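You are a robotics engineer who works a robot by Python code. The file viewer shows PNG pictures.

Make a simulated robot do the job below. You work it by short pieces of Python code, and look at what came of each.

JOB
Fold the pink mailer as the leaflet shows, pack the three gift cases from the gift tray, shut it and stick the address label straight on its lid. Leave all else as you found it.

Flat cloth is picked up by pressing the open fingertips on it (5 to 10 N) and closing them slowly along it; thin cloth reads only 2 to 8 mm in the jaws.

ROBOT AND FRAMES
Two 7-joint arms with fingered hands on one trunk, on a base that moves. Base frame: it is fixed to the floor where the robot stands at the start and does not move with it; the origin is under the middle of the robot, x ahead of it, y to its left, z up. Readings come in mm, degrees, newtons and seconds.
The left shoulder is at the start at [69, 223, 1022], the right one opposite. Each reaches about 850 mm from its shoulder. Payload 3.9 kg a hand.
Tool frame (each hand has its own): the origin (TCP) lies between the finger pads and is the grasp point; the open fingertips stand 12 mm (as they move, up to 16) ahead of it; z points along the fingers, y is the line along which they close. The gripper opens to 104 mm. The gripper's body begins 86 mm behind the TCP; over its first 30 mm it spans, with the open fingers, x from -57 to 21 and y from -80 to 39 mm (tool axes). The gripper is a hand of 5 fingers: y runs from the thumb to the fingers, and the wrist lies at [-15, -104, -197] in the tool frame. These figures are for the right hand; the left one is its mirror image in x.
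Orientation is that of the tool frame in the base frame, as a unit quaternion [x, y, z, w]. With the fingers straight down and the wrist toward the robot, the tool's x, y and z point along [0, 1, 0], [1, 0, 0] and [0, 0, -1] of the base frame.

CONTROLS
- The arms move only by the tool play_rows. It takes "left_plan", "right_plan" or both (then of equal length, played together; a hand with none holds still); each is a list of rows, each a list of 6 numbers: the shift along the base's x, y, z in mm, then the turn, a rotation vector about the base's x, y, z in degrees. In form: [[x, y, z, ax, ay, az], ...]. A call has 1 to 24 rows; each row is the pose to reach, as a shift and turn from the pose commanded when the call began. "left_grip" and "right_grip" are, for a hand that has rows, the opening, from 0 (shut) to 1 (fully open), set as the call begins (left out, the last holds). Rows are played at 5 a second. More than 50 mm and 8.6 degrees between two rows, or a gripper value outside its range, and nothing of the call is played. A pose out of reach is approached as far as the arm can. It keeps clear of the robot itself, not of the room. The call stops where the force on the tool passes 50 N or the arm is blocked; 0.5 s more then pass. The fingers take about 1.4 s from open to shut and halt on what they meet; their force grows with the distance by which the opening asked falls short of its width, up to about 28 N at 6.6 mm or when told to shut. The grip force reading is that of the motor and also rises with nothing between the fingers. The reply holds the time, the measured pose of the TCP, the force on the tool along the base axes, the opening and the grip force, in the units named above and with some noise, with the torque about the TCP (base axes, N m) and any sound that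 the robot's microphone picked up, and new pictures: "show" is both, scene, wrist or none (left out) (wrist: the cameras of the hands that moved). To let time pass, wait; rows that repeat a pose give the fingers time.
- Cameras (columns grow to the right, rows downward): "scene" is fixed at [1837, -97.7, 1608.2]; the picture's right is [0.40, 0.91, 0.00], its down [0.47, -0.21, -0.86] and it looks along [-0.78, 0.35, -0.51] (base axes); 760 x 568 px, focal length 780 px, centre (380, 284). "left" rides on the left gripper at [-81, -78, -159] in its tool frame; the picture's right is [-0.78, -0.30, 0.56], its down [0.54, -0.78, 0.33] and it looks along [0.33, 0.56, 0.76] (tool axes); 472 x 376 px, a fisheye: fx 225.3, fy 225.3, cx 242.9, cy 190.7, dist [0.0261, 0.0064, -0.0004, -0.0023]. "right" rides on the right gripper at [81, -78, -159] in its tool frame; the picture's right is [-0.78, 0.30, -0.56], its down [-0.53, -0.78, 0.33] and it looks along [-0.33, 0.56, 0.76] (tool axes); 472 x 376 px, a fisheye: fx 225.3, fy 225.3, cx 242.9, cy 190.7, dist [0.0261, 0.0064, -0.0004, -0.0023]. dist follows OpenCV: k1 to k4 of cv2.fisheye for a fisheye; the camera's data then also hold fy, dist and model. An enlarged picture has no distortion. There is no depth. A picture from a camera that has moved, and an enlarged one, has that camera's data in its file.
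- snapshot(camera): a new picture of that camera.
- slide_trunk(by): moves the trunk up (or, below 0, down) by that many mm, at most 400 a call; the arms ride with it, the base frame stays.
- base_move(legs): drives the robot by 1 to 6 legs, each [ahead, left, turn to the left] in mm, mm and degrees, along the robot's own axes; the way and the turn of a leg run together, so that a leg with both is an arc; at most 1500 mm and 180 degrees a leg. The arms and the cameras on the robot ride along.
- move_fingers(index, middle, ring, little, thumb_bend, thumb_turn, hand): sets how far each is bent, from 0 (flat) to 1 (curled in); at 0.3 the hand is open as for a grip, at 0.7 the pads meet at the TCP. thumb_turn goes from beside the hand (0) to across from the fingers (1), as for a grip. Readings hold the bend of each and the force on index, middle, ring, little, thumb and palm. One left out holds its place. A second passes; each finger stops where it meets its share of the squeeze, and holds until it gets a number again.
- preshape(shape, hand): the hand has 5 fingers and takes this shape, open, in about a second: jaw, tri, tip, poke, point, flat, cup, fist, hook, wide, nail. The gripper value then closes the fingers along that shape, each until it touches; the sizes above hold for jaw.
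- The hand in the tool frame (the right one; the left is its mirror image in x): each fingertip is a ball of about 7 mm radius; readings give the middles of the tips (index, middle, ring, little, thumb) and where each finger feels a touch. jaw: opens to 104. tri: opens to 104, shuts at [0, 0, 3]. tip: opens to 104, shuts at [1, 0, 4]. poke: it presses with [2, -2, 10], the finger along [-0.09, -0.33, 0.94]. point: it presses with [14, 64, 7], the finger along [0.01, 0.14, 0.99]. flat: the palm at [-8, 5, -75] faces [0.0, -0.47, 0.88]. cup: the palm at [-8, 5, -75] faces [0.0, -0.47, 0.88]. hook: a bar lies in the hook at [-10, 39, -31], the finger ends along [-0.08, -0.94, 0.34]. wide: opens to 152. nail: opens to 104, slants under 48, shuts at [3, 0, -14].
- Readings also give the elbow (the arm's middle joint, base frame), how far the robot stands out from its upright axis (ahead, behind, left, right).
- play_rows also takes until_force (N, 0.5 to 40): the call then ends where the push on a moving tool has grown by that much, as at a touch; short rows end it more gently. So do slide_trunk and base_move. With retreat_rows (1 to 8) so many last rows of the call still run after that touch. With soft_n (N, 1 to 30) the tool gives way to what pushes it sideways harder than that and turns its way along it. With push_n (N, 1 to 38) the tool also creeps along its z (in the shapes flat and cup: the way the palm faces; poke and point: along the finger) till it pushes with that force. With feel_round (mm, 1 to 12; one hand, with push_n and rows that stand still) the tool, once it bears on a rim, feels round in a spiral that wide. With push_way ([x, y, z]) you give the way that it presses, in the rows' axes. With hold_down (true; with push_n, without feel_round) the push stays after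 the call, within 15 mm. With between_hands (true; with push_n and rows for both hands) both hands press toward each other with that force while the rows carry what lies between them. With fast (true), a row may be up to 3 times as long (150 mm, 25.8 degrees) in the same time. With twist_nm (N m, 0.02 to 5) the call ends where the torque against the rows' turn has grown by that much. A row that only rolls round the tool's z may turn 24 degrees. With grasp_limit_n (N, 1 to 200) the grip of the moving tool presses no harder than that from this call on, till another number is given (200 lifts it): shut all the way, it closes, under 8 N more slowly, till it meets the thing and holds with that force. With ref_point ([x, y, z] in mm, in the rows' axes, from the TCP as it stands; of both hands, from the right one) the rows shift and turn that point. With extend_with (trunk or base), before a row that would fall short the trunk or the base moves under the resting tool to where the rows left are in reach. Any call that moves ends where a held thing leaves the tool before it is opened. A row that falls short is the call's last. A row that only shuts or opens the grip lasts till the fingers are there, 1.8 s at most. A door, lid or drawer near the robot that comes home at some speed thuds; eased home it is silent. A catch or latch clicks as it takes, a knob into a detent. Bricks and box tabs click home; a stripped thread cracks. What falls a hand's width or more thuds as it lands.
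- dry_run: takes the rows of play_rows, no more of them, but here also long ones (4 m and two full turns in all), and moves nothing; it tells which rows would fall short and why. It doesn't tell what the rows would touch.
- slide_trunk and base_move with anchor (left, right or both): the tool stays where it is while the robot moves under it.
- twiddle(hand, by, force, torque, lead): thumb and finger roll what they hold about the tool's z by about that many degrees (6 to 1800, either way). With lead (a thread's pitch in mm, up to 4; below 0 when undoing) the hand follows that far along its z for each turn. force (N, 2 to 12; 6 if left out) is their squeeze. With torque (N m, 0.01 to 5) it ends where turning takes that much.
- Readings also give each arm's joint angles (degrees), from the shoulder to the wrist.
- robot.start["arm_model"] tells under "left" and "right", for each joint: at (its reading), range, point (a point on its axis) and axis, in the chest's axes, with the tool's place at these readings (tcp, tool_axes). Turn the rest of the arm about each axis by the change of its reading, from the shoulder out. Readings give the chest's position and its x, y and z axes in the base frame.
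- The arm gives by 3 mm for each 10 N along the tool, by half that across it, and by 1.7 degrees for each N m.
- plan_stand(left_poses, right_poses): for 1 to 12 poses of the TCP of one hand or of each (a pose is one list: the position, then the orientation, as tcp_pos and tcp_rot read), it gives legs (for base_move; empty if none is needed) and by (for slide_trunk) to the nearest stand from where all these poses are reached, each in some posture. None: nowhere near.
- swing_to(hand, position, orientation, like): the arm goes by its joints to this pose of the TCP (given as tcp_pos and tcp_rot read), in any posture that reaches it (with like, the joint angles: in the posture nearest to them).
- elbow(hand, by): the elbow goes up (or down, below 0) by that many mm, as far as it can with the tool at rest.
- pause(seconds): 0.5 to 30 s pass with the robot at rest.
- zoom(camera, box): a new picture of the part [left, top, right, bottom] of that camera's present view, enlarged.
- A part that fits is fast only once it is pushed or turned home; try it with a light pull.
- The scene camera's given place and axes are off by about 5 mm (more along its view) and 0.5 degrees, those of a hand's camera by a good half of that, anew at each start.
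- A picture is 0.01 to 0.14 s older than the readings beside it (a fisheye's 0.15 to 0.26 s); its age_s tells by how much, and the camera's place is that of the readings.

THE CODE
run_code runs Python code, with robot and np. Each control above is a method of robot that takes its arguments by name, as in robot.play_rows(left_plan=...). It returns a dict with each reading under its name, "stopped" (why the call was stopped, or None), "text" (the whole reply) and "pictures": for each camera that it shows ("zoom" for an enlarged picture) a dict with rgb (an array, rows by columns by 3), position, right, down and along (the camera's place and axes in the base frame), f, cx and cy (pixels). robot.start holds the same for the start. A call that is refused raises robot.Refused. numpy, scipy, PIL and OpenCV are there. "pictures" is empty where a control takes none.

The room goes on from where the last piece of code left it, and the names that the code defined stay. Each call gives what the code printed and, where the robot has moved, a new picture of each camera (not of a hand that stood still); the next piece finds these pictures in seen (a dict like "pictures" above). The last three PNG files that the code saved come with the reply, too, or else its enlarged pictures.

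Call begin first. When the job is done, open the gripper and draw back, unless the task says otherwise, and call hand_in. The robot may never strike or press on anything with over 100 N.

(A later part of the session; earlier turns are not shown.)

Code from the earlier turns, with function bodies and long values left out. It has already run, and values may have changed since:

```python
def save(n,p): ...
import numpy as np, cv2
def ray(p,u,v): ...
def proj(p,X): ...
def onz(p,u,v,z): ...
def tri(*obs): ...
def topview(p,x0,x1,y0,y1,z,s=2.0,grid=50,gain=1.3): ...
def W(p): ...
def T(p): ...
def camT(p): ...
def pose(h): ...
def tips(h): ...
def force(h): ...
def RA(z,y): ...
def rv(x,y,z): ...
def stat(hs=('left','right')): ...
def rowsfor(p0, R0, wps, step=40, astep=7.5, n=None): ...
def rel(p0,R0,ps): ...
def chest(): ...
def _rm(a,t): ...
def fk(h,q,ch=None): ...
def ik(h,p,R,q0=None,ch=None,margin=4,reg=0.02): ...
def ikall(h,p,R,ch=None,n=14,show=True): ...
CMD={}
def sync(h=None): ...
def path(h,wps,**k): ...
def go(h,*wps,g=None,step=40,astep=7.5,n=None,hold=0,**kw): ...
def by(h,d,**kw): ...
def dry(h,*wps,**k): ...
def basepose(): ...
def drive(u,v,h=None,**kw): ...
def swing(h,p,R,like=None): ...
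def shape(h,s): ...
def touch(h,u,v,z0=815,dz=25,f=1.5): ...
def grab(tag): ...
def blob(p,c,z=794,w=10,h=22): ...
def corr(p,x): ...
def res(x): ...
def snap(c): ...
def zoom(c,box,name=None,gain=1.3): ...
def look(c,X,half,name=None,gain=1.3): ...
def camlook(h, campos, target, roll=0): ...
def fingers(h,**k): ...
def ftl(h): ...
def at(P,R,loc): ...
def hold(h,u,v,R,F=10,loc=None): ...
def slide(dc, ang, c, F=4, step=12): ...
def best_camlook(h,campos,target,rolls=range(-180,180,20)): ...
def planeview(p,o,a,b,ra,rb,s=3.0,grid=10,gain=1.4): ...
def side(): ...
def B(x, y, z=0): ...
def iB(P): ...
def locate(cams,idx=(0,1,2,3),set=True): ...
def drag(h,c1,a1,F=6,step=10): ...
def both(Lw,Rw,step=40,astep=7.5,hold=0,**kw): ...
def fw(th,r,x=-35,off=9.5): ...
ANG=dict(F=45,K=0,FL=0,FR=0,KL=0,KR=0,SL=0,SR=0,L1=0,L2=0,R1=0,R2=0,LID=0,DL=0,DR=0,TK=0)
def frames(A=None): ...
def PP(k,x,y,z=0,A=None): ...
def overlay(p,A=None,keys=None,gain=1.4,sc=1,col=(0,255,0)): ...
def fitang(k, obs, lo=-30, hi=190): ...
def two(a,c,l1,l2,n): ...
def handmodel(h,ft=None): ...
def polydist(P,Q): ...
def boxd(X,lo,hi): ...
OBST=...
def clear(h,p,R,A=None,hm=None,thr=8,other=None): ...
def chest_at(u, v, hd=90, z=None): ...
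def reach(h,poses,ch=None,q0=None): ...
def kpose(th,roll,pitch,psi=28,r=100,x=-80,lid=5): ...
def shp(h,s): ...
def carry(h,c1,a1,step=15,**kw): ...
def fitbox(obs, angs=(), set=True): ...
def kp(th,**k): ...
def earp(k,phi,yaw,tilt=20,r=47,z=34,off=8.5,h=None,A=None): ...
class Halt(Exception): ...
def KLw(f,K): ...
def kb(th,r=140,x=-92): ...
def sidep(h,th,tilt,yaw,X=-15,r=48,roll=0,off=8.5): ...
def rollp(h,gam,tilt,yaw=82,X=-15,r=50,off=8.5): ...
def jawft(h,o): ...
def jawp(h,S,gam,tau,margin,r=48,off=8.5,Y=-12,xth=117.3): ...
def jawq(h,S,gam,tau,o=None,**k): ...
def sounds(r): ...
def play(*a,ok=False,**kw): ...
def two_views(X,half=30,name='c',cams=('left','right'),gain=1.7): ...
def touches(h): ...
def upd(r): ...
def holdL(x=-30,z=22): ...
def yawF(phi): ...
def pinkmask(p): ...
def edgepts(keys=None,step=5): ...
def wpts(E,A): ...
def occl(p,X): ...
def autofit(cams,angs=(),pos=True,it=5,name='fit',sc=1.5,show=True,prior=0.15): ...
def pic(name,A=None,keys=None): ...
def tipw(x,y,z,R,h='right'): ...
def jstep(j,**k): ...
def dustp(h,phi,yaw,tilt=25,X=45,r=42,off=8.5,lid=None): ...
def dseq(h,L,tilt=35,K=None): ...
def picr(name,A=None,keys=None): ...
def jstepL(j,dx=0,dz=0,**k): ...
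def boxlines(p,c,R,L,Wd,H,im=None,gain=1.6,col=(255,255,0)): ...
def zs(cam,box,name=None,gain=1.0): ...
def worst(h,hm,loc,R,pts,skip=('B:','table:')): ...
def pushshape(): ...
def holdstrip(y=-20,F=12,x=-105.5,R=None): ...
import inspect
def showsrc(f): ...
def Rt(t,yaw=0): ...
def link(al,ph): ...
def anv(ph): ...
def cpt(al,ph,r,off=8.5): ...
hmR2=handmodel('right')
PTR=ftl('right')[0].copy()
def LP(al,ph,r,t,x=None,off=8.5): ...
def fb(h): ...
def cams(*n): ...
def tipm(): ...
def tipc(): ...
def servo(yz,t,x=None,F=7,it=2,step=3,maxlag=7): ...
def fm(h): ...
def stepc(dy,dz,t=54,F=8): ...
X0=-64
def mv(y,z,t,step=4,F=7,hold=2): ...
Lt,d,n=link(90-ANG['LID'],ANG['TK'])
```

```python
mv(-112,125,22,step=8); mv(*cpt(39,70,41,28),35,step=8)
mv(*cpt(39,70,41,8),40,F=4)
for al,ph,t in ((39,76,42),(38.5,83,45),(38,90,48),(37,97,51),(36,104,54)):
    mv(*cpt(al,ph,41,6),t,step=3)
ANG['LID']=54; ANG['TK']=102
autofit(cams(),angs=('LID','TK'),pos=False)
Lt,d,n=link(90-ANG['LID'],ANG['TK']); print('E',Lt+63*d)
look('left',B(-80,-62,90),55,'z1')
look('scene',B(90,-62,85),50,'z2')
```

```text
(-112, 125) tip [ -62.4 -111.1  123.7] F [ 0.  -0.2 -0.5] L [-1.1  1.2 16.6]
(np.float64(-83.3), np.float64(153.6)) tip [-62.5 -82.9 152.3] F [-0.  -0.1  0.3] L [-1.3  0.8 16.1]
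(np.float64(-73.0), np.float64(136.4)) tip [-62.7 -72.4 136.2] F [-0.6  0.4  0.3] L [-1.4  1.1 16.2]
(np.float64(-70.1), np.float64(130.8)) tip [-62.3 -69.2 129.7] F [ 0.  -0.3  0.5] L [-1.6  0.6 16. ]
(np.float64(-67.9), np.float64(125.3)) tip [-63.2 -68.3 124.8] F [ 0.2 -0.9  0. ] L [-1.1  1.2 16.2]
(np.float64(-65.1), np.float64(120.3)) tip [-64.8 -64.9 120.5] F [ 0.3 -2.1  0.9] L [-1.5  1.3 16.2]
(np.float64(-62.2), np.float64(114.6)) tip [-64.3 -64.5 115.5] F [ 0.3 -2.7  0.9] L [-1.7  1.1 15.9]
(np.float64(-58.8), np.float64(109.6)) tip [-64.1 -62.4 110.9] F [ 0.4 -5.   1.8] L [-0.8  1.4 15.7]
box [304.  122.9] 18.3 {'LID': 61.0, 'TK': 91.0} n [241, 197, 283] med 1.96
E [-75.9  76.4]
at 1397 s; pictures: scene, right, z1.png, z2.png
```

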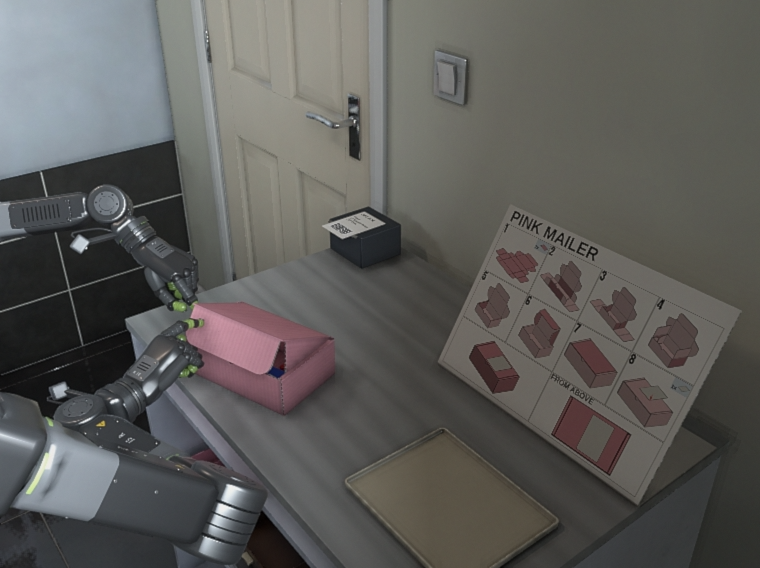

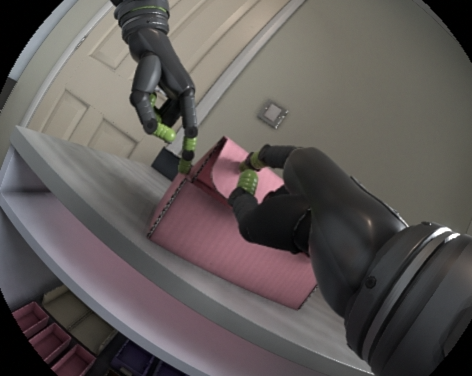

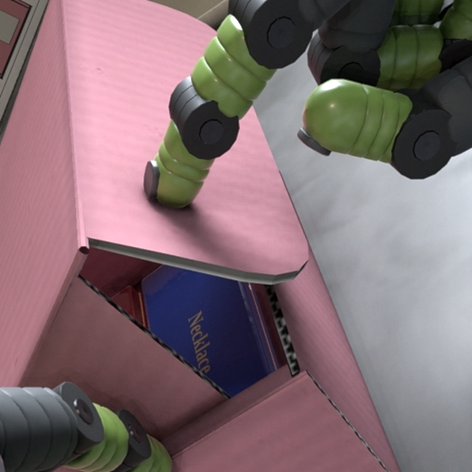

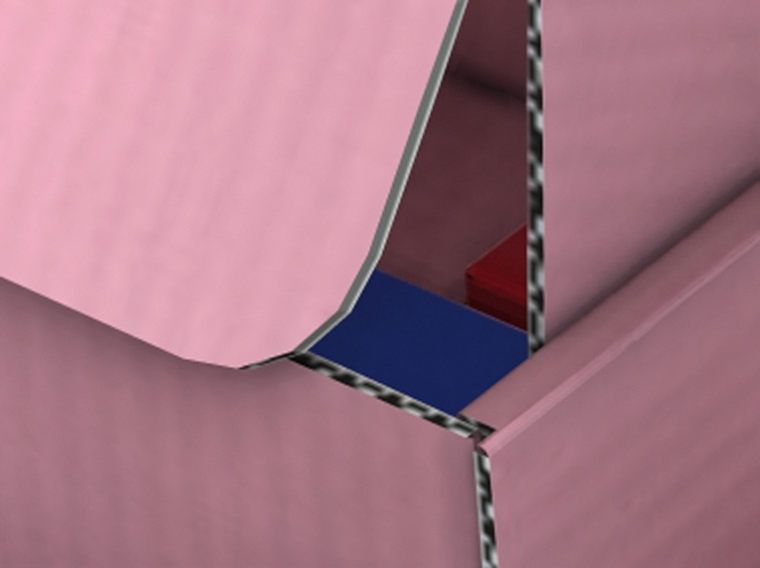

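```python
go('left',CMD['left'],hold=6,push_n=21,push_way=[0,0,-1],hold_down=True,quiet=True)
print(fm('left'),iB(tips('left')[0]))
for y,z in ((-56,112),(-52.5,114),(-49,115.5),(-46.5,116)):
    mv(y,z,56,step=3,hold=3)
autofit(cams(),angs=('LID','TK'),pos=False)
Lt,d,n=link(90-ANG['LID'],ANG['TK']); print('E',Lt+63*d)
look('left',B(-80,-62,90),55,'z1')
look('scene',B(90,-62,85),50,'z2')
```

```text
[-2.8  1.6 19.7] [-108.9  -17.8   74.1]
(-56, 112) tip [-63.3 -59.3 114.3] F [ 1.3 -5.3  1.5] L [-3.2  1.1 20.5]
(-52.5, 114) tip [-64.3 -55.9 117.6] F [ 1.8 -6.6  2.2] L [-2.7  1.3 20.7]
(-49, 115.5) tip [-63.  -52.5 119.7] F [ 1.9 -7.6  3. ] L [-2.5  1.9 20.9]
(-46.5, 116) tip [-63.9 -50.2 117.4] F [ 2.3 -7.   3.4] L [-2.4  1.7 20.9]
box [304.  122.9] 18.3 {'LID': 55.5, 'TK': 105.3} n [230, 197, 287] med 2.34
E [-60.5  83.1]
at 1405 s; pictures: scene, right, left, z1.png, z2.png
```

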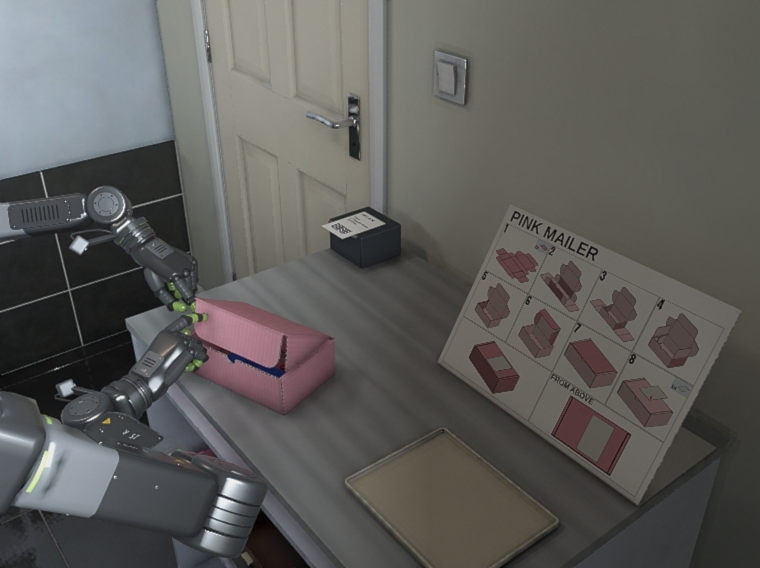

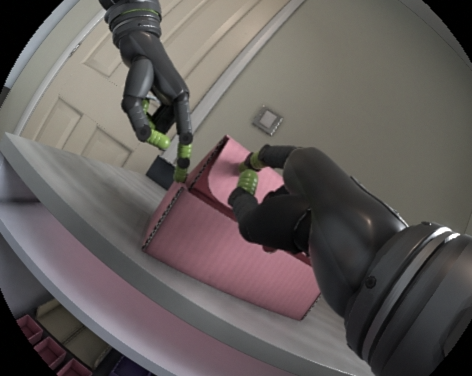

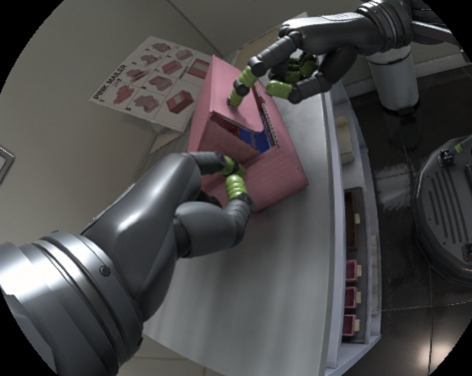

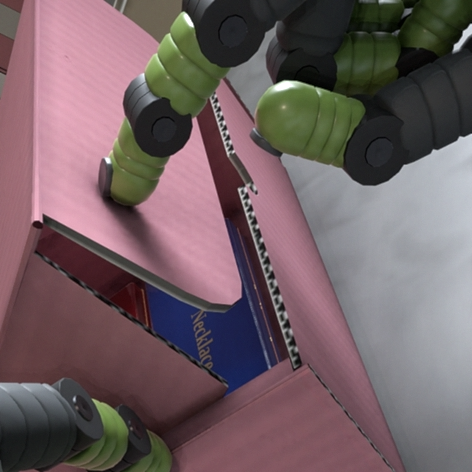

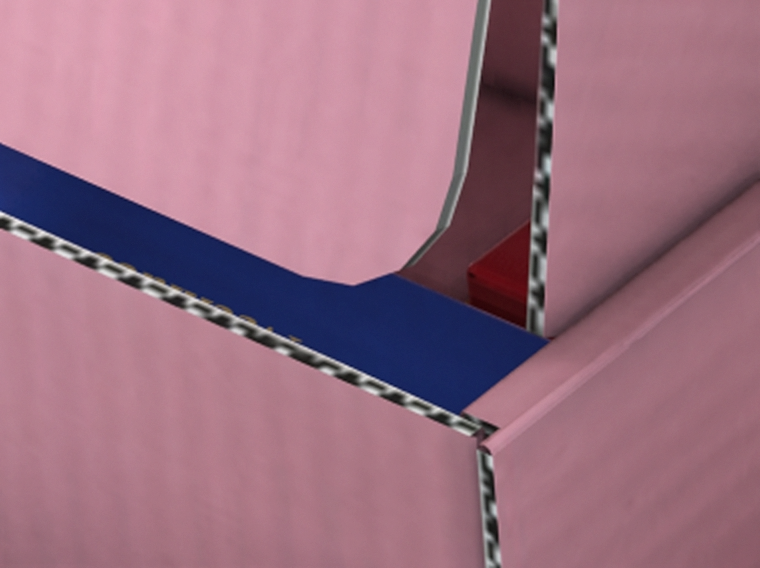

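```python
c=tipc()[1:]-np.array([66.5,69.5]); R0=np.linalg.norm(c); a0=np.degrees(np.arctan2(c[1],-c[0]))
for da in (2.5,5,7.5,10):
    a=np.radians(a0-da); mv(66.5-R0*np.cos(a),69.5+R0*np.sin(a),56,step=3,hold=2,F=5)
    if da==5: look('left',B(-80,-62,80),55,'z0')
look('left',B(-80,-62,80),55,'z1')
look('scene',B(90,-62,75),50,'z2')
```

```text
(np.float64(-48.4), np.float64(111.0)) tip [-64.3 -49.5 114.7] F [ 1.5 -7.   2.3] L [-1.6  2.  20.4]
(np.float64(-50.1), np.float64(106.0)) tip [-63.4 -54.9 106.2] F [ 1.5 -7.1  3.1] L [-1.3  2.  20.8]
(np.float64(-51.6), np.float64(100.9)) tip [-64.  -54.4 103.8] F [ 0.7 -6.2  2.5] L [-2.   2.  20.6]
(np.float64(-52.9), np.float64(95.7)) tip [-64.3 -55.3  96. ] F [ 0.3 -6.2  2.1] L [-2.3  1.7 21.2]
at 1410 s; pictures: scene, right, z0.png, z1.png, z2.png
```

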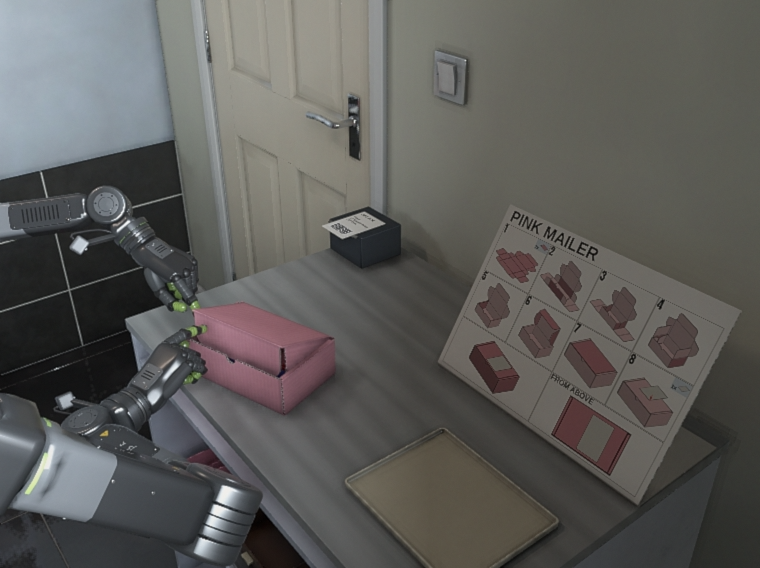

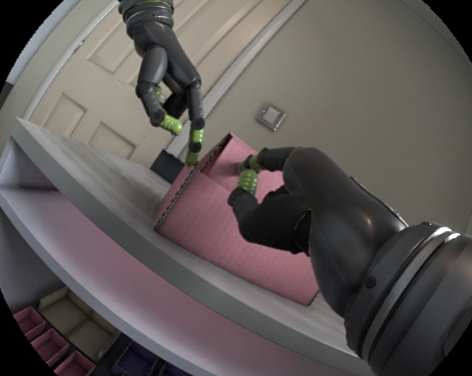

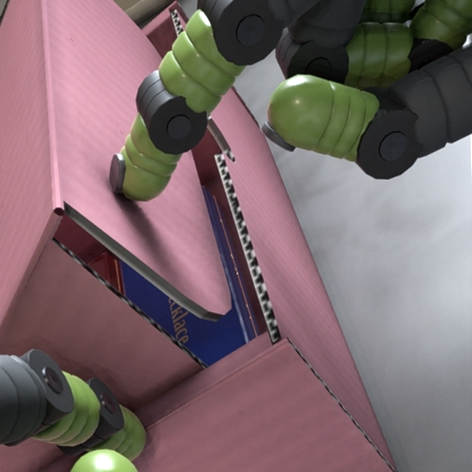

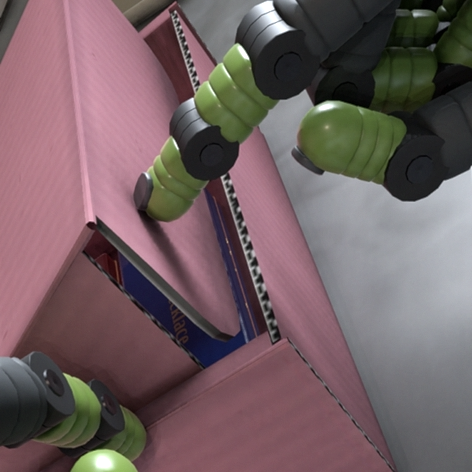

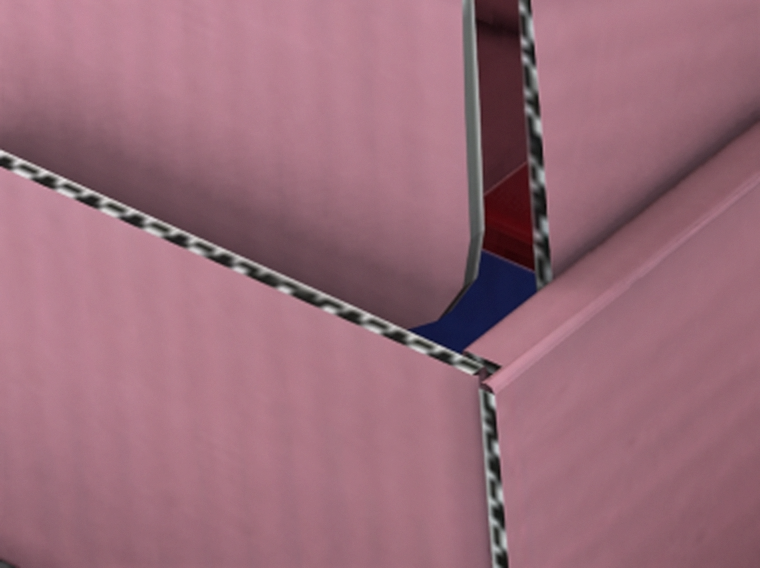

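```python
for y,z in ((-55,91),(-57.5,87),(-60,84),(-63,83),(-67,84),(-74,88),(-84,98)):
    mv(y,z,54,step=3,hold=2,F=5)
robot.pause(seconds=0.6)
ANG['LID']=70; ANG['TK']=100
autofit(cams(),angs=('LID','TK'),pos=False)
look('left',B(-80,-62,80),55,'z1')
look('scene',B(0,-30,75),130,'z2')
```

```text
(-55, 91) tip [-65.3 -56.8  92.6] F [ 0.3 -5.1  1.6] L [-2.1  2.3 21.5]
(-57.5, 87) tip [-66.  -58.6  89.2] F [ 0.1 -4.   1.4] L [-1.2  1.9 20.7]
(-60, 84) tip [-65.7 -60.2  85.5] F [ 0.1 -3.5  1.6] L [-2.5  1.5 21. ]
(-63, 83) tip [-63.8 -63.1  82.6] F [ 0.2 -0.3  0.2] L [-2.   0.9 21.4]
(-67, 84) tip [-63.1 -65.6  83.8] F [-0.2 -0.6 -0.1] L [-2.4  1.5 21.6]
(-74, 88) tip [-64.  -72.7  87.6] F [ 0.  -0.1  0. ] L [-1.8  1.1 21.1]
(-84, 98) tip [-63.4 -82.8  96.9] F [ 0.1 -0.3  0.4] L [-2.3  1.1 21.5]
box [304.  122.9] 18.3 {'LID': 72.3, 'TK': 104.9} n [228, 200, 291] med 3.04
at 1419 s; pictures: scene, right, z1.png, z2.png
```

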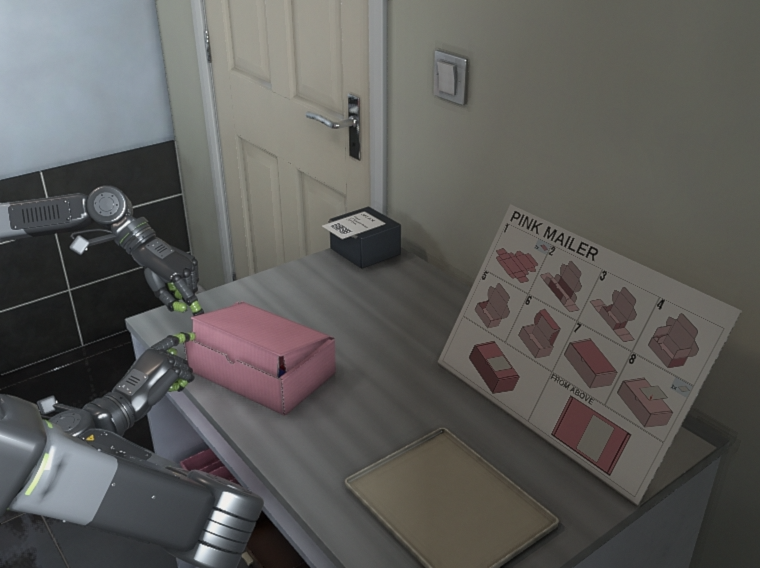

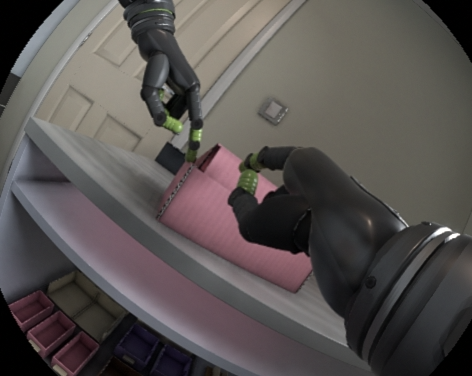

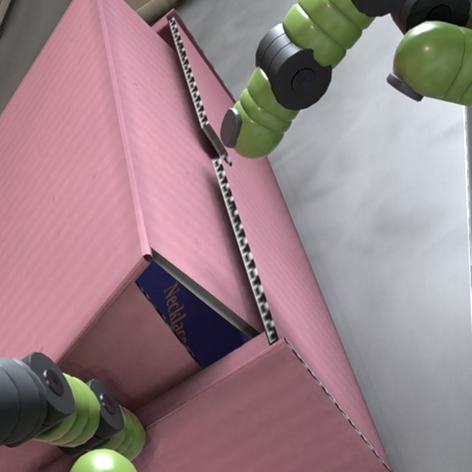

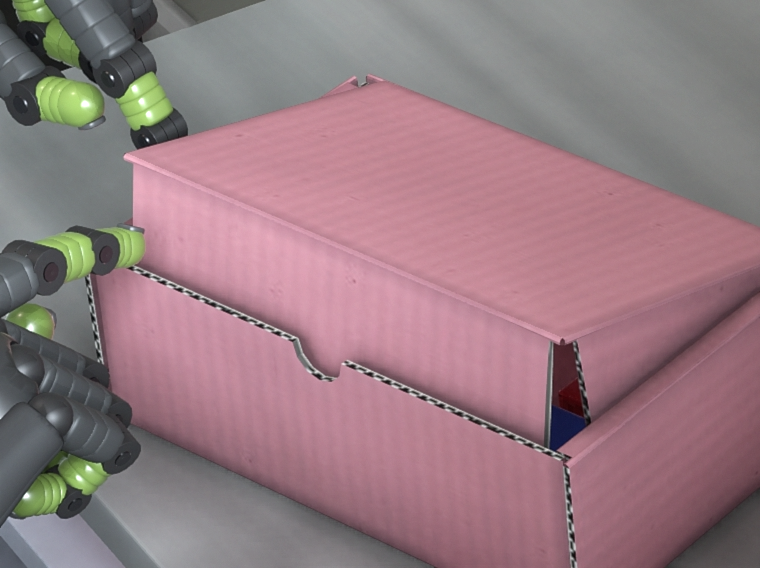

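```python
def lidp(al,s=112,off=8.5):
    a=np.radians(al); return (66.5-s*np.cos(a)+off*np.sin(a),69.5+s*np.sin(a)+off*np.cos(a))
mv(-90,135,35,step=10); X0=-25
mv(-45,140,10,step=10)
mv(*lidp(21),8,step=4,F=4)
for al in (17,13,9,6,3,1,-0.5):
    mv(*lidp(al),8,step=3,F=7,hold=3)
look('left',B(-80,-40,70),55,'z1')
look('scene',B(0,-30,60),130,'z2')
```

```text
(-90, 135) tip [-62.5 -89.9 135.9] F [ 0.2 -0.2 -0.2] L [-2.2  0.9 21.4]
(-45, 140) tip [-24.3 -43.1 140.1] F [-0.1  0.4 -0.1] L [-2.6  0.7 21.8]
(np.float64(-35.0), np.float64(117.6)) tip [-23.8 -34.6 118.6] F [0.  0.1 0.1] L [-2.6  0.9 21.7]
(np.float64(-38.1), np.float64(110.4)) tip [-23.9 -37.6 109.9] F [-0.2  0.2 -0.2] L [-2.6  0.2 21.7]
(np.float64(-40.7), np.float64(103.0)) tip [-23.8 -39.8 105.1] F [0.5 0.8 0.8] L [-2.4  0.6 21.7]
(np.float64(-42.8), np.float64(95.4)) tip [-23.9 -42.4  96.5] F [-0.3  0.1  0.9] L [-1.2  1.1 21.7]
(np.float64(-44.0), np.float64(89.7)) tip [-23.9 -42.   90.7] F [ 0.  -0.2  1. ] L [-2.1  0.8 21.5]
(np.float64(-44.9), np.float64(83.8)) tip [-24.  -44.4  85.8] F [0.2 0.3 0.8] L [-2.   0.5 21.6]
(np.float64(-45.3), np.float64(80.0)) tip [-23.9 -44.6  78.5] F [-0.   0.6  1.3] L [-2.3  0.7 21.5]
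(np.float64(-45.6), np.float64(77.0)) tip [-23.  -46.2  77. ] F [-0.   0.5  0.9] L [-1.7  0.7 21.7]
at 1435 s; pictures: scene, right, z1.png, z2.png
```

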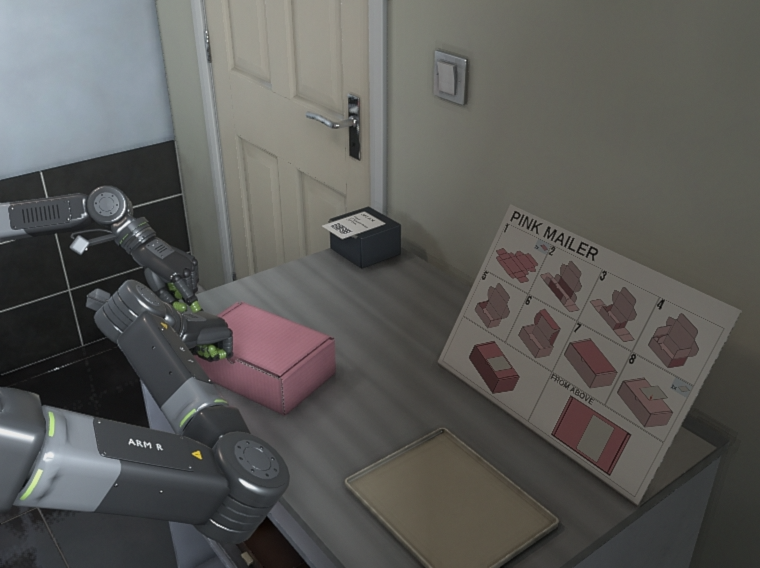

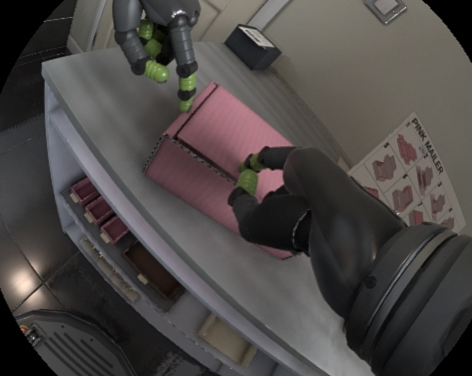

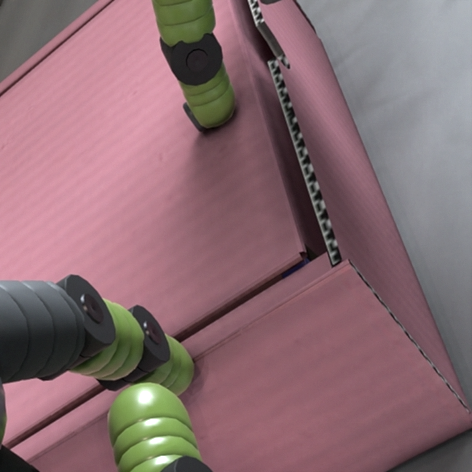

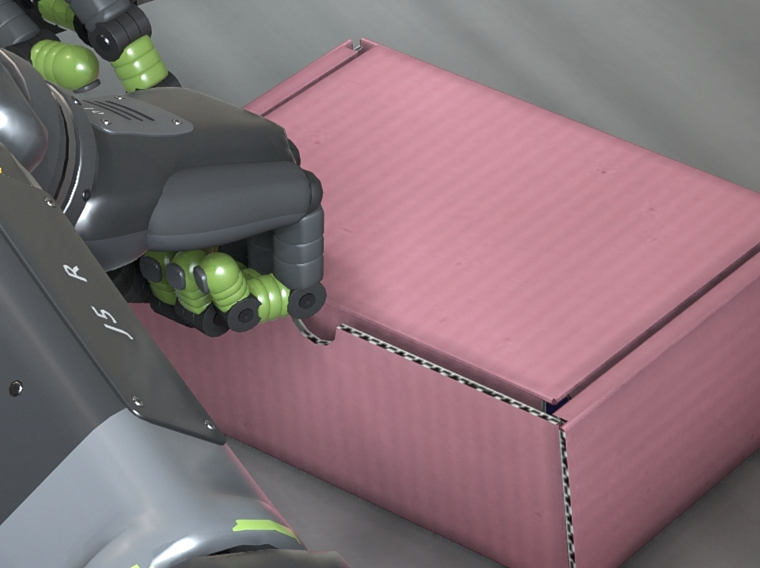

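```python
for z in (75,73,71,69.5):
    mv(-45.6,z,8,step=2,F=5,hold=3)
    if fm('right')[2]>5: break
robot.pause(seconds=1.5)
look('scene',B(80,-30,60),70,'z0')
for z in (74,78,84,100):
    mv(-45.6,z,8,step=3,F=5,hold=2)
robot.pause(seconds=2)
look('left',B(-80,-40,70),55,'z1')
look('scene',B(80,-30,60),70,'z2')
```

```text
(-45.6, 75) tip [-25.  -45.   75.9] F [ 0.4 -0.1  0.5] L [-1.7  0.7 21.6]
(-45.6, 73) tip [-27.3 -44.1  72.3] F [ 0.1 -0.5  1.2] L [-2.2  0.8 21.8]
(-45.6, 71) tip [-24.7 -43.2  70.8] F [-0.5 -0.2  1.7] L [-2.   1.  21.9]
(-45.6, 69.5) tip [-24.8 -43.3  70.4] F [-0.3  0.8  2.9] L [-0.9  1.  21.3]
(-45.6, 74) tip [-26.4 -48.1  72.8] F [ 0.1 -0.   0.6] L [-3.1 -0.1 21.7]
(-45.6, 78) tip [-24.7 -47.2  76.4] F [-0.  -0.1 -0.1] L [-0.9  0.4 21.6]
(-45.6, 84) tip [-22.9 -44.6  82.9] F [ 0.2 -0.3 -0.4] L [-0.9  0.8 21.5]
(-45.6, 100) tip [-22.8 -46.7  99.3] F [-0.2  0.   0.3] L [-1.9  0.5 22. ]
at 1449 s; pictures: scene, right, left, z0.png, z1.png, z2.png
```

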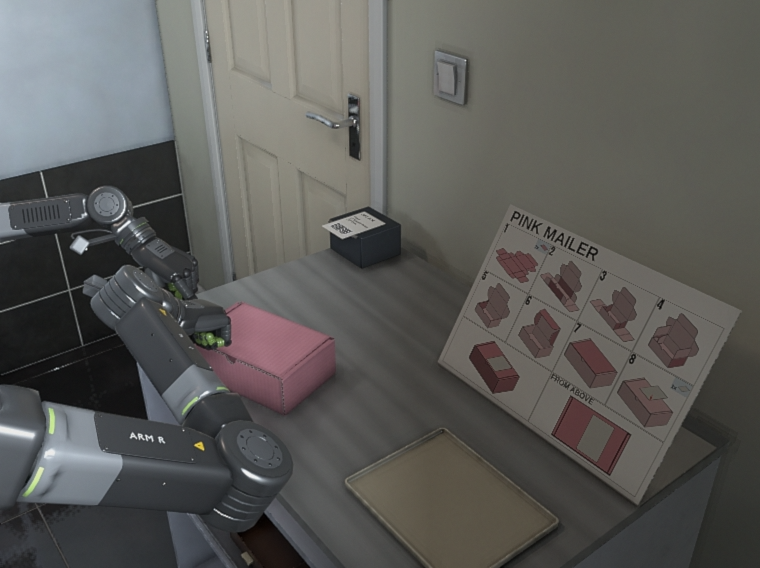

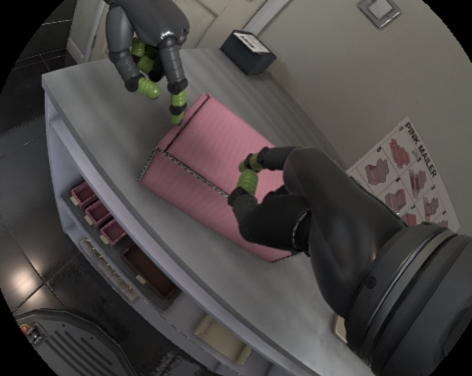

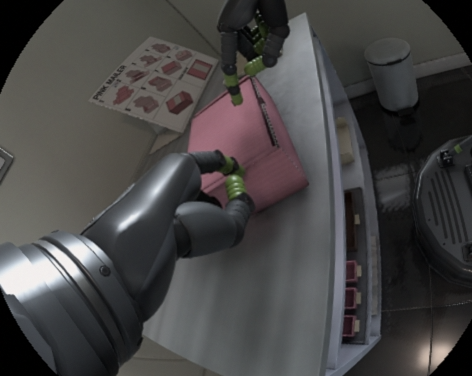

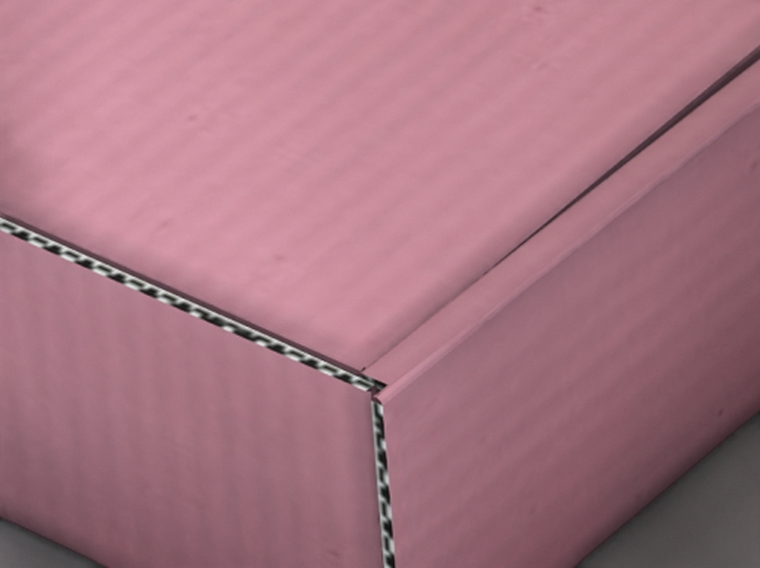

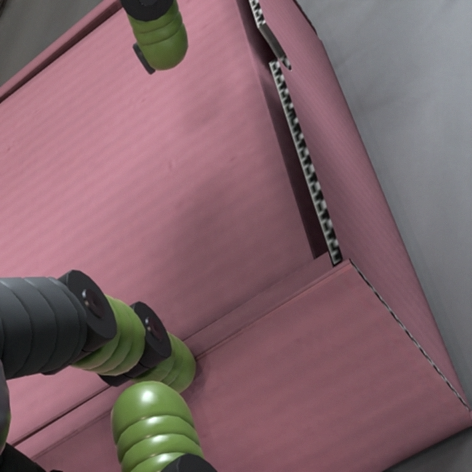

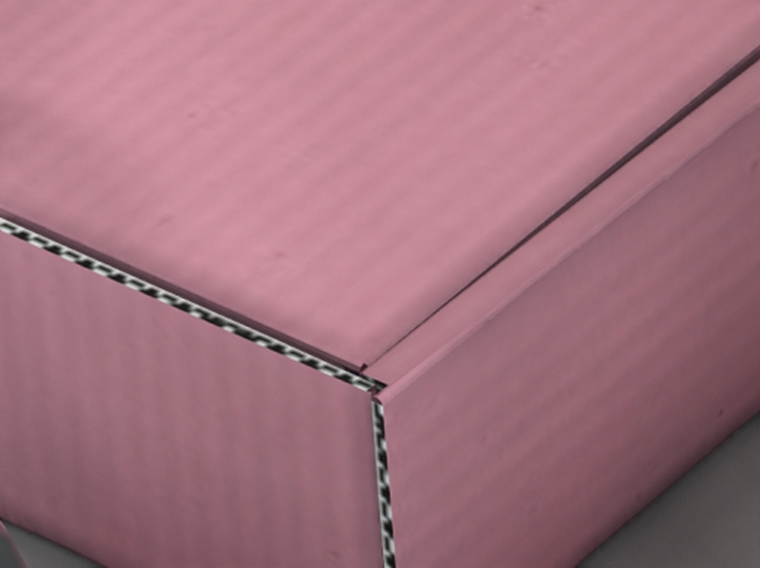

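```python
go('right',at(B(-10,-60,170),Rt(8),PTR),quiet=True)
for F in (12,6,3):
    go('left',CMD['left'],hold=5,push_n=F,push_way=[0,0,-1],hold_down=True,quiet=True)
    print(fm('left').round(1))
p,R=CMD['left']
go('left',(p+[0,0,8],R),step=2,quiet=True)
go('left',(p+[0,0,70],R),step=15,quiet=True)
sync('left')
go('right',at(B(120,-110,210),Rt(8),PTR),quiet=True)
robot.pause(seconds=0.6)
zoom('scene',[540,330,700,480],'z1',gain=2.0)
zoom('scene',[312,195,412,272],'z2')
zoom('scene',[170,285,350,420],'z3')
```

```text
[ 1.6  0.3 15.6]
[2.4 0.8 8.6]
[0.7 0.5 3.8]
at 1461 s; pictures: scene, right, left, z1.png, z2.png, z3.png
```

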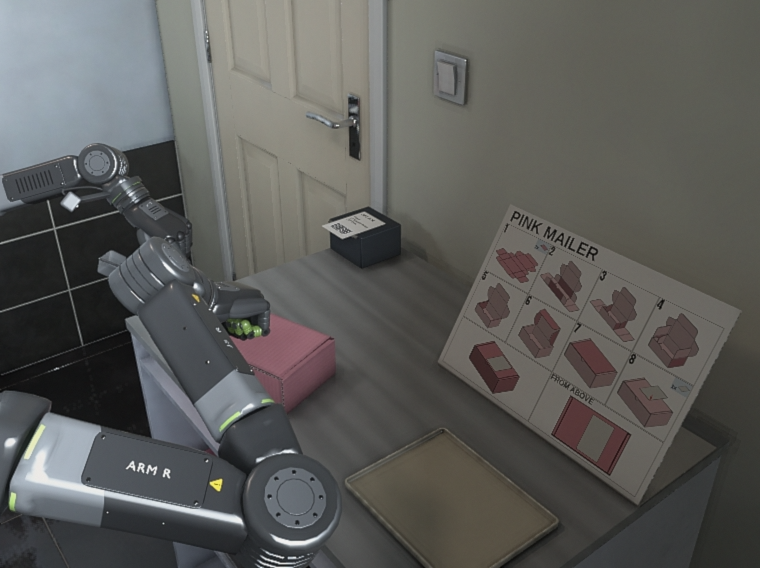

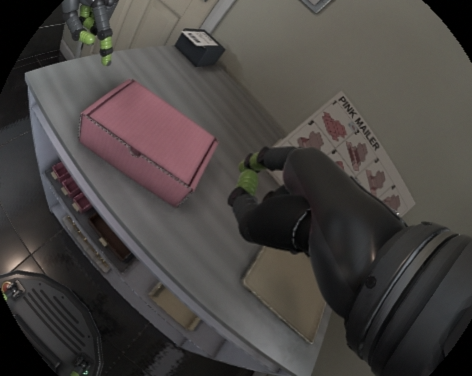

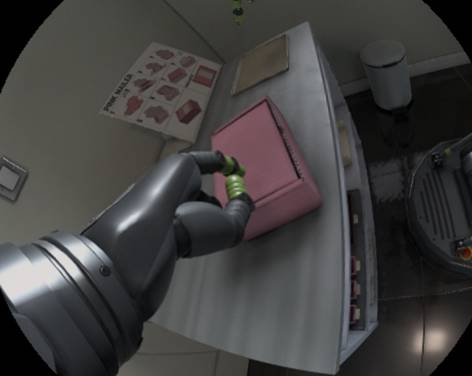

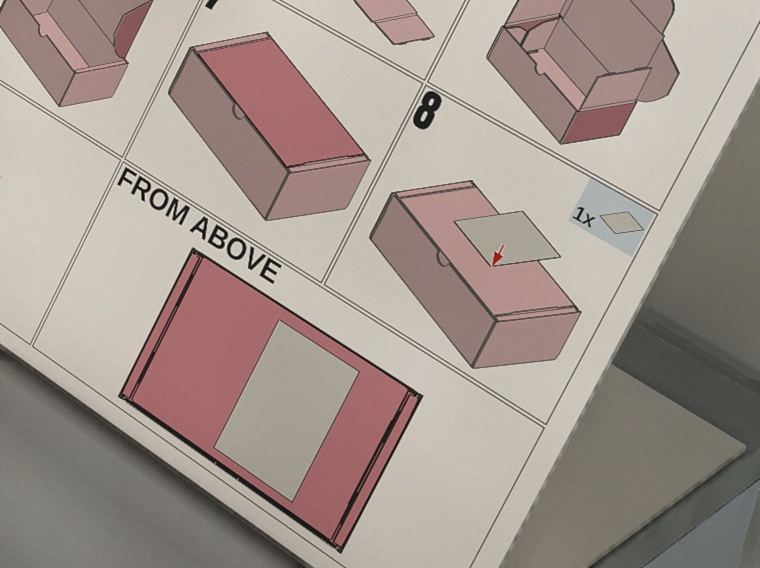

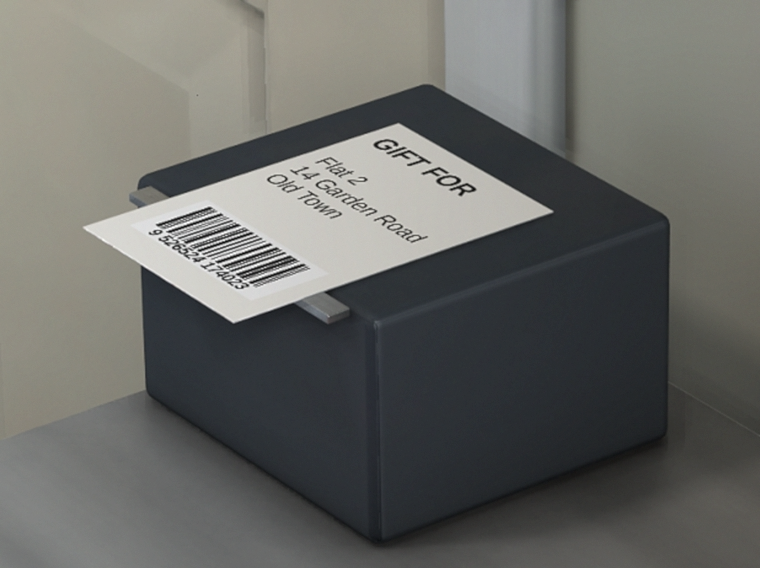

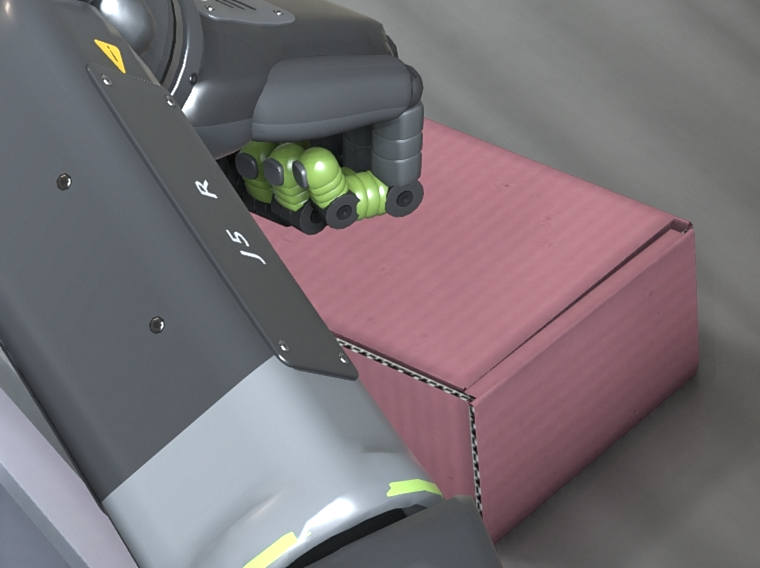

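```python
Hm=cv2.getPerspectiveTransform(np.float32([[193,248],[423,396],[341,552],[119,396]]),np.float32([[-109,68],[109,68],[109,-68],[-109,-68]]))
print(cv2.perspectiveTransform(np.float32([[[279,320],[359,372],[293,502],[214,447]]]),Hm).round(1))
zS=zoom('scene',[312,195,412,272],'z2')
zR=look('right',np.array([68,510,860.]),85,'z1')
print(type(zS),type(zR))
for uv in ((83,228),(234,322),(553,212),(400,123)): print(onz(zS,*uv,866))
```

```text
[[[-17.9  56.9]
  [ 57.3  56.8]
  [ 58.4 -57.4]
  [-18.1 -57.4]]]
<class 'dict'> <class 'dict'>
[ 29.2 441.8 866. ]
[104.1 441.8 866. ]
[105.1 554.5 866. ]
[ 29.7 555.7 866. ]
at 1461 s; pictures: z2.png, z1.png
```

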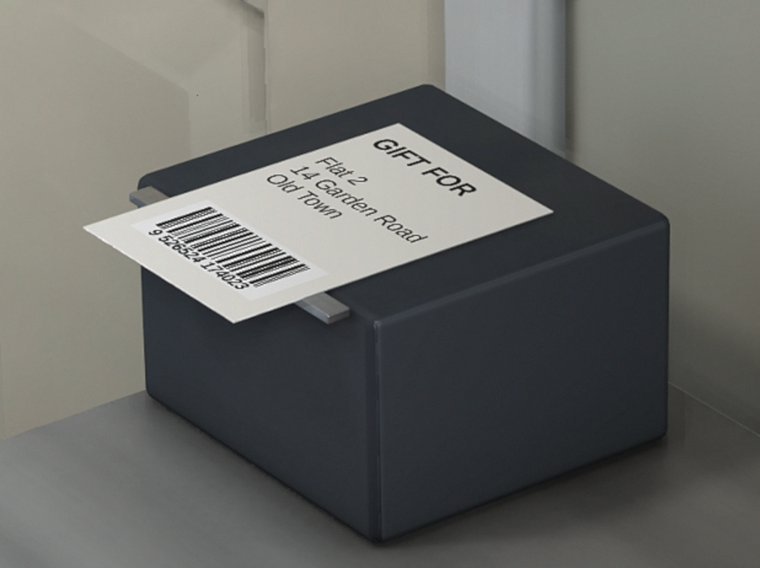

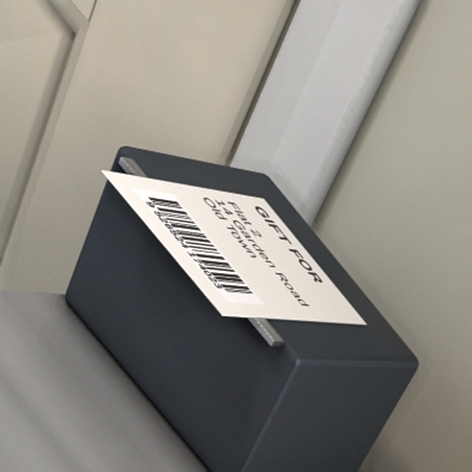

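```python
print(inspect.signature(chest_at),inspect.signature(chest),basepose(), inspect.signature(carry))
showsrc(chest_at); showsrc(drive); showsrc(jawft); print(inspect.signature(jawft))
for j in robot.start['arm_model']['left']['joints'] if 'joints' in robot.start['arm_model']['left'] else []: print(j)
print(robot.start['arm_model']['left'].keys())
print(OBST)
print(tri((zS,83,228),(zR,102,170)),tri((zS,234,322),(zR,223,317)),tri((zS,553,212),(zR,366,324)))
```

```text
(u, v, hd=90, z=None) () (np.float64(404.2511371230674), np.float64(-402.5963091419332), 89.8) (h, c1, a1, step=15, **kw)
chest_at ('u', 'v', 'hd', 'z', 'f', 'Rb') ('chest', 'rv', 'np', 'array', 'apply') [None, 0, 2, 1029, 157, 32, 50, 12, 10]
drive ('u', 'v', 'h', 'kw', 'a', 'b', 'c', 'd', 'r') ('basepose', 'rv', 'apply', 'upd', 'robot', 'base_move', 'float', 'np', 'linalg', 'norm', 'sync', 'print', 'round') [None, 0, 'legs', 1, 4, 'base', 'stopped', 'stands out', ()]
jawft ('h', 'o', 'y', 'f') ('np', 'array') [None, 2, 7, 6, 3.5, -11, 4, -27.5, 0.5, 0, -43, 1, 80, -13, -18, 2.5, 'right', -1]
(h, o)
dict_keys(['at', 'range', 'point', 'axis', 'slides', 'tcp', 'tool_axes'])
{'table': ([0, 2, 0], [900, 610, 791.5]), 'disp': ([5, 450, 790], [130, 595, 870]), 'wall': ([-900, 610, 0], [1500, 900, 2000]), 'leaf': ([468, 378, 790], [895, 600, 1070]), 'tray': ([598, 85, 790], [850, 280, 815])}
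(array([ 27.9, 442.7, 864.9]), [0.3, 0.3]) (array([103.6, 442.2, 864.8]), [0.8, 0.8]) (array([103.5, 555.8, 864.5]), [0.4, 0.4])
at 1461 s; pictures: none, as the robot has not moved
```

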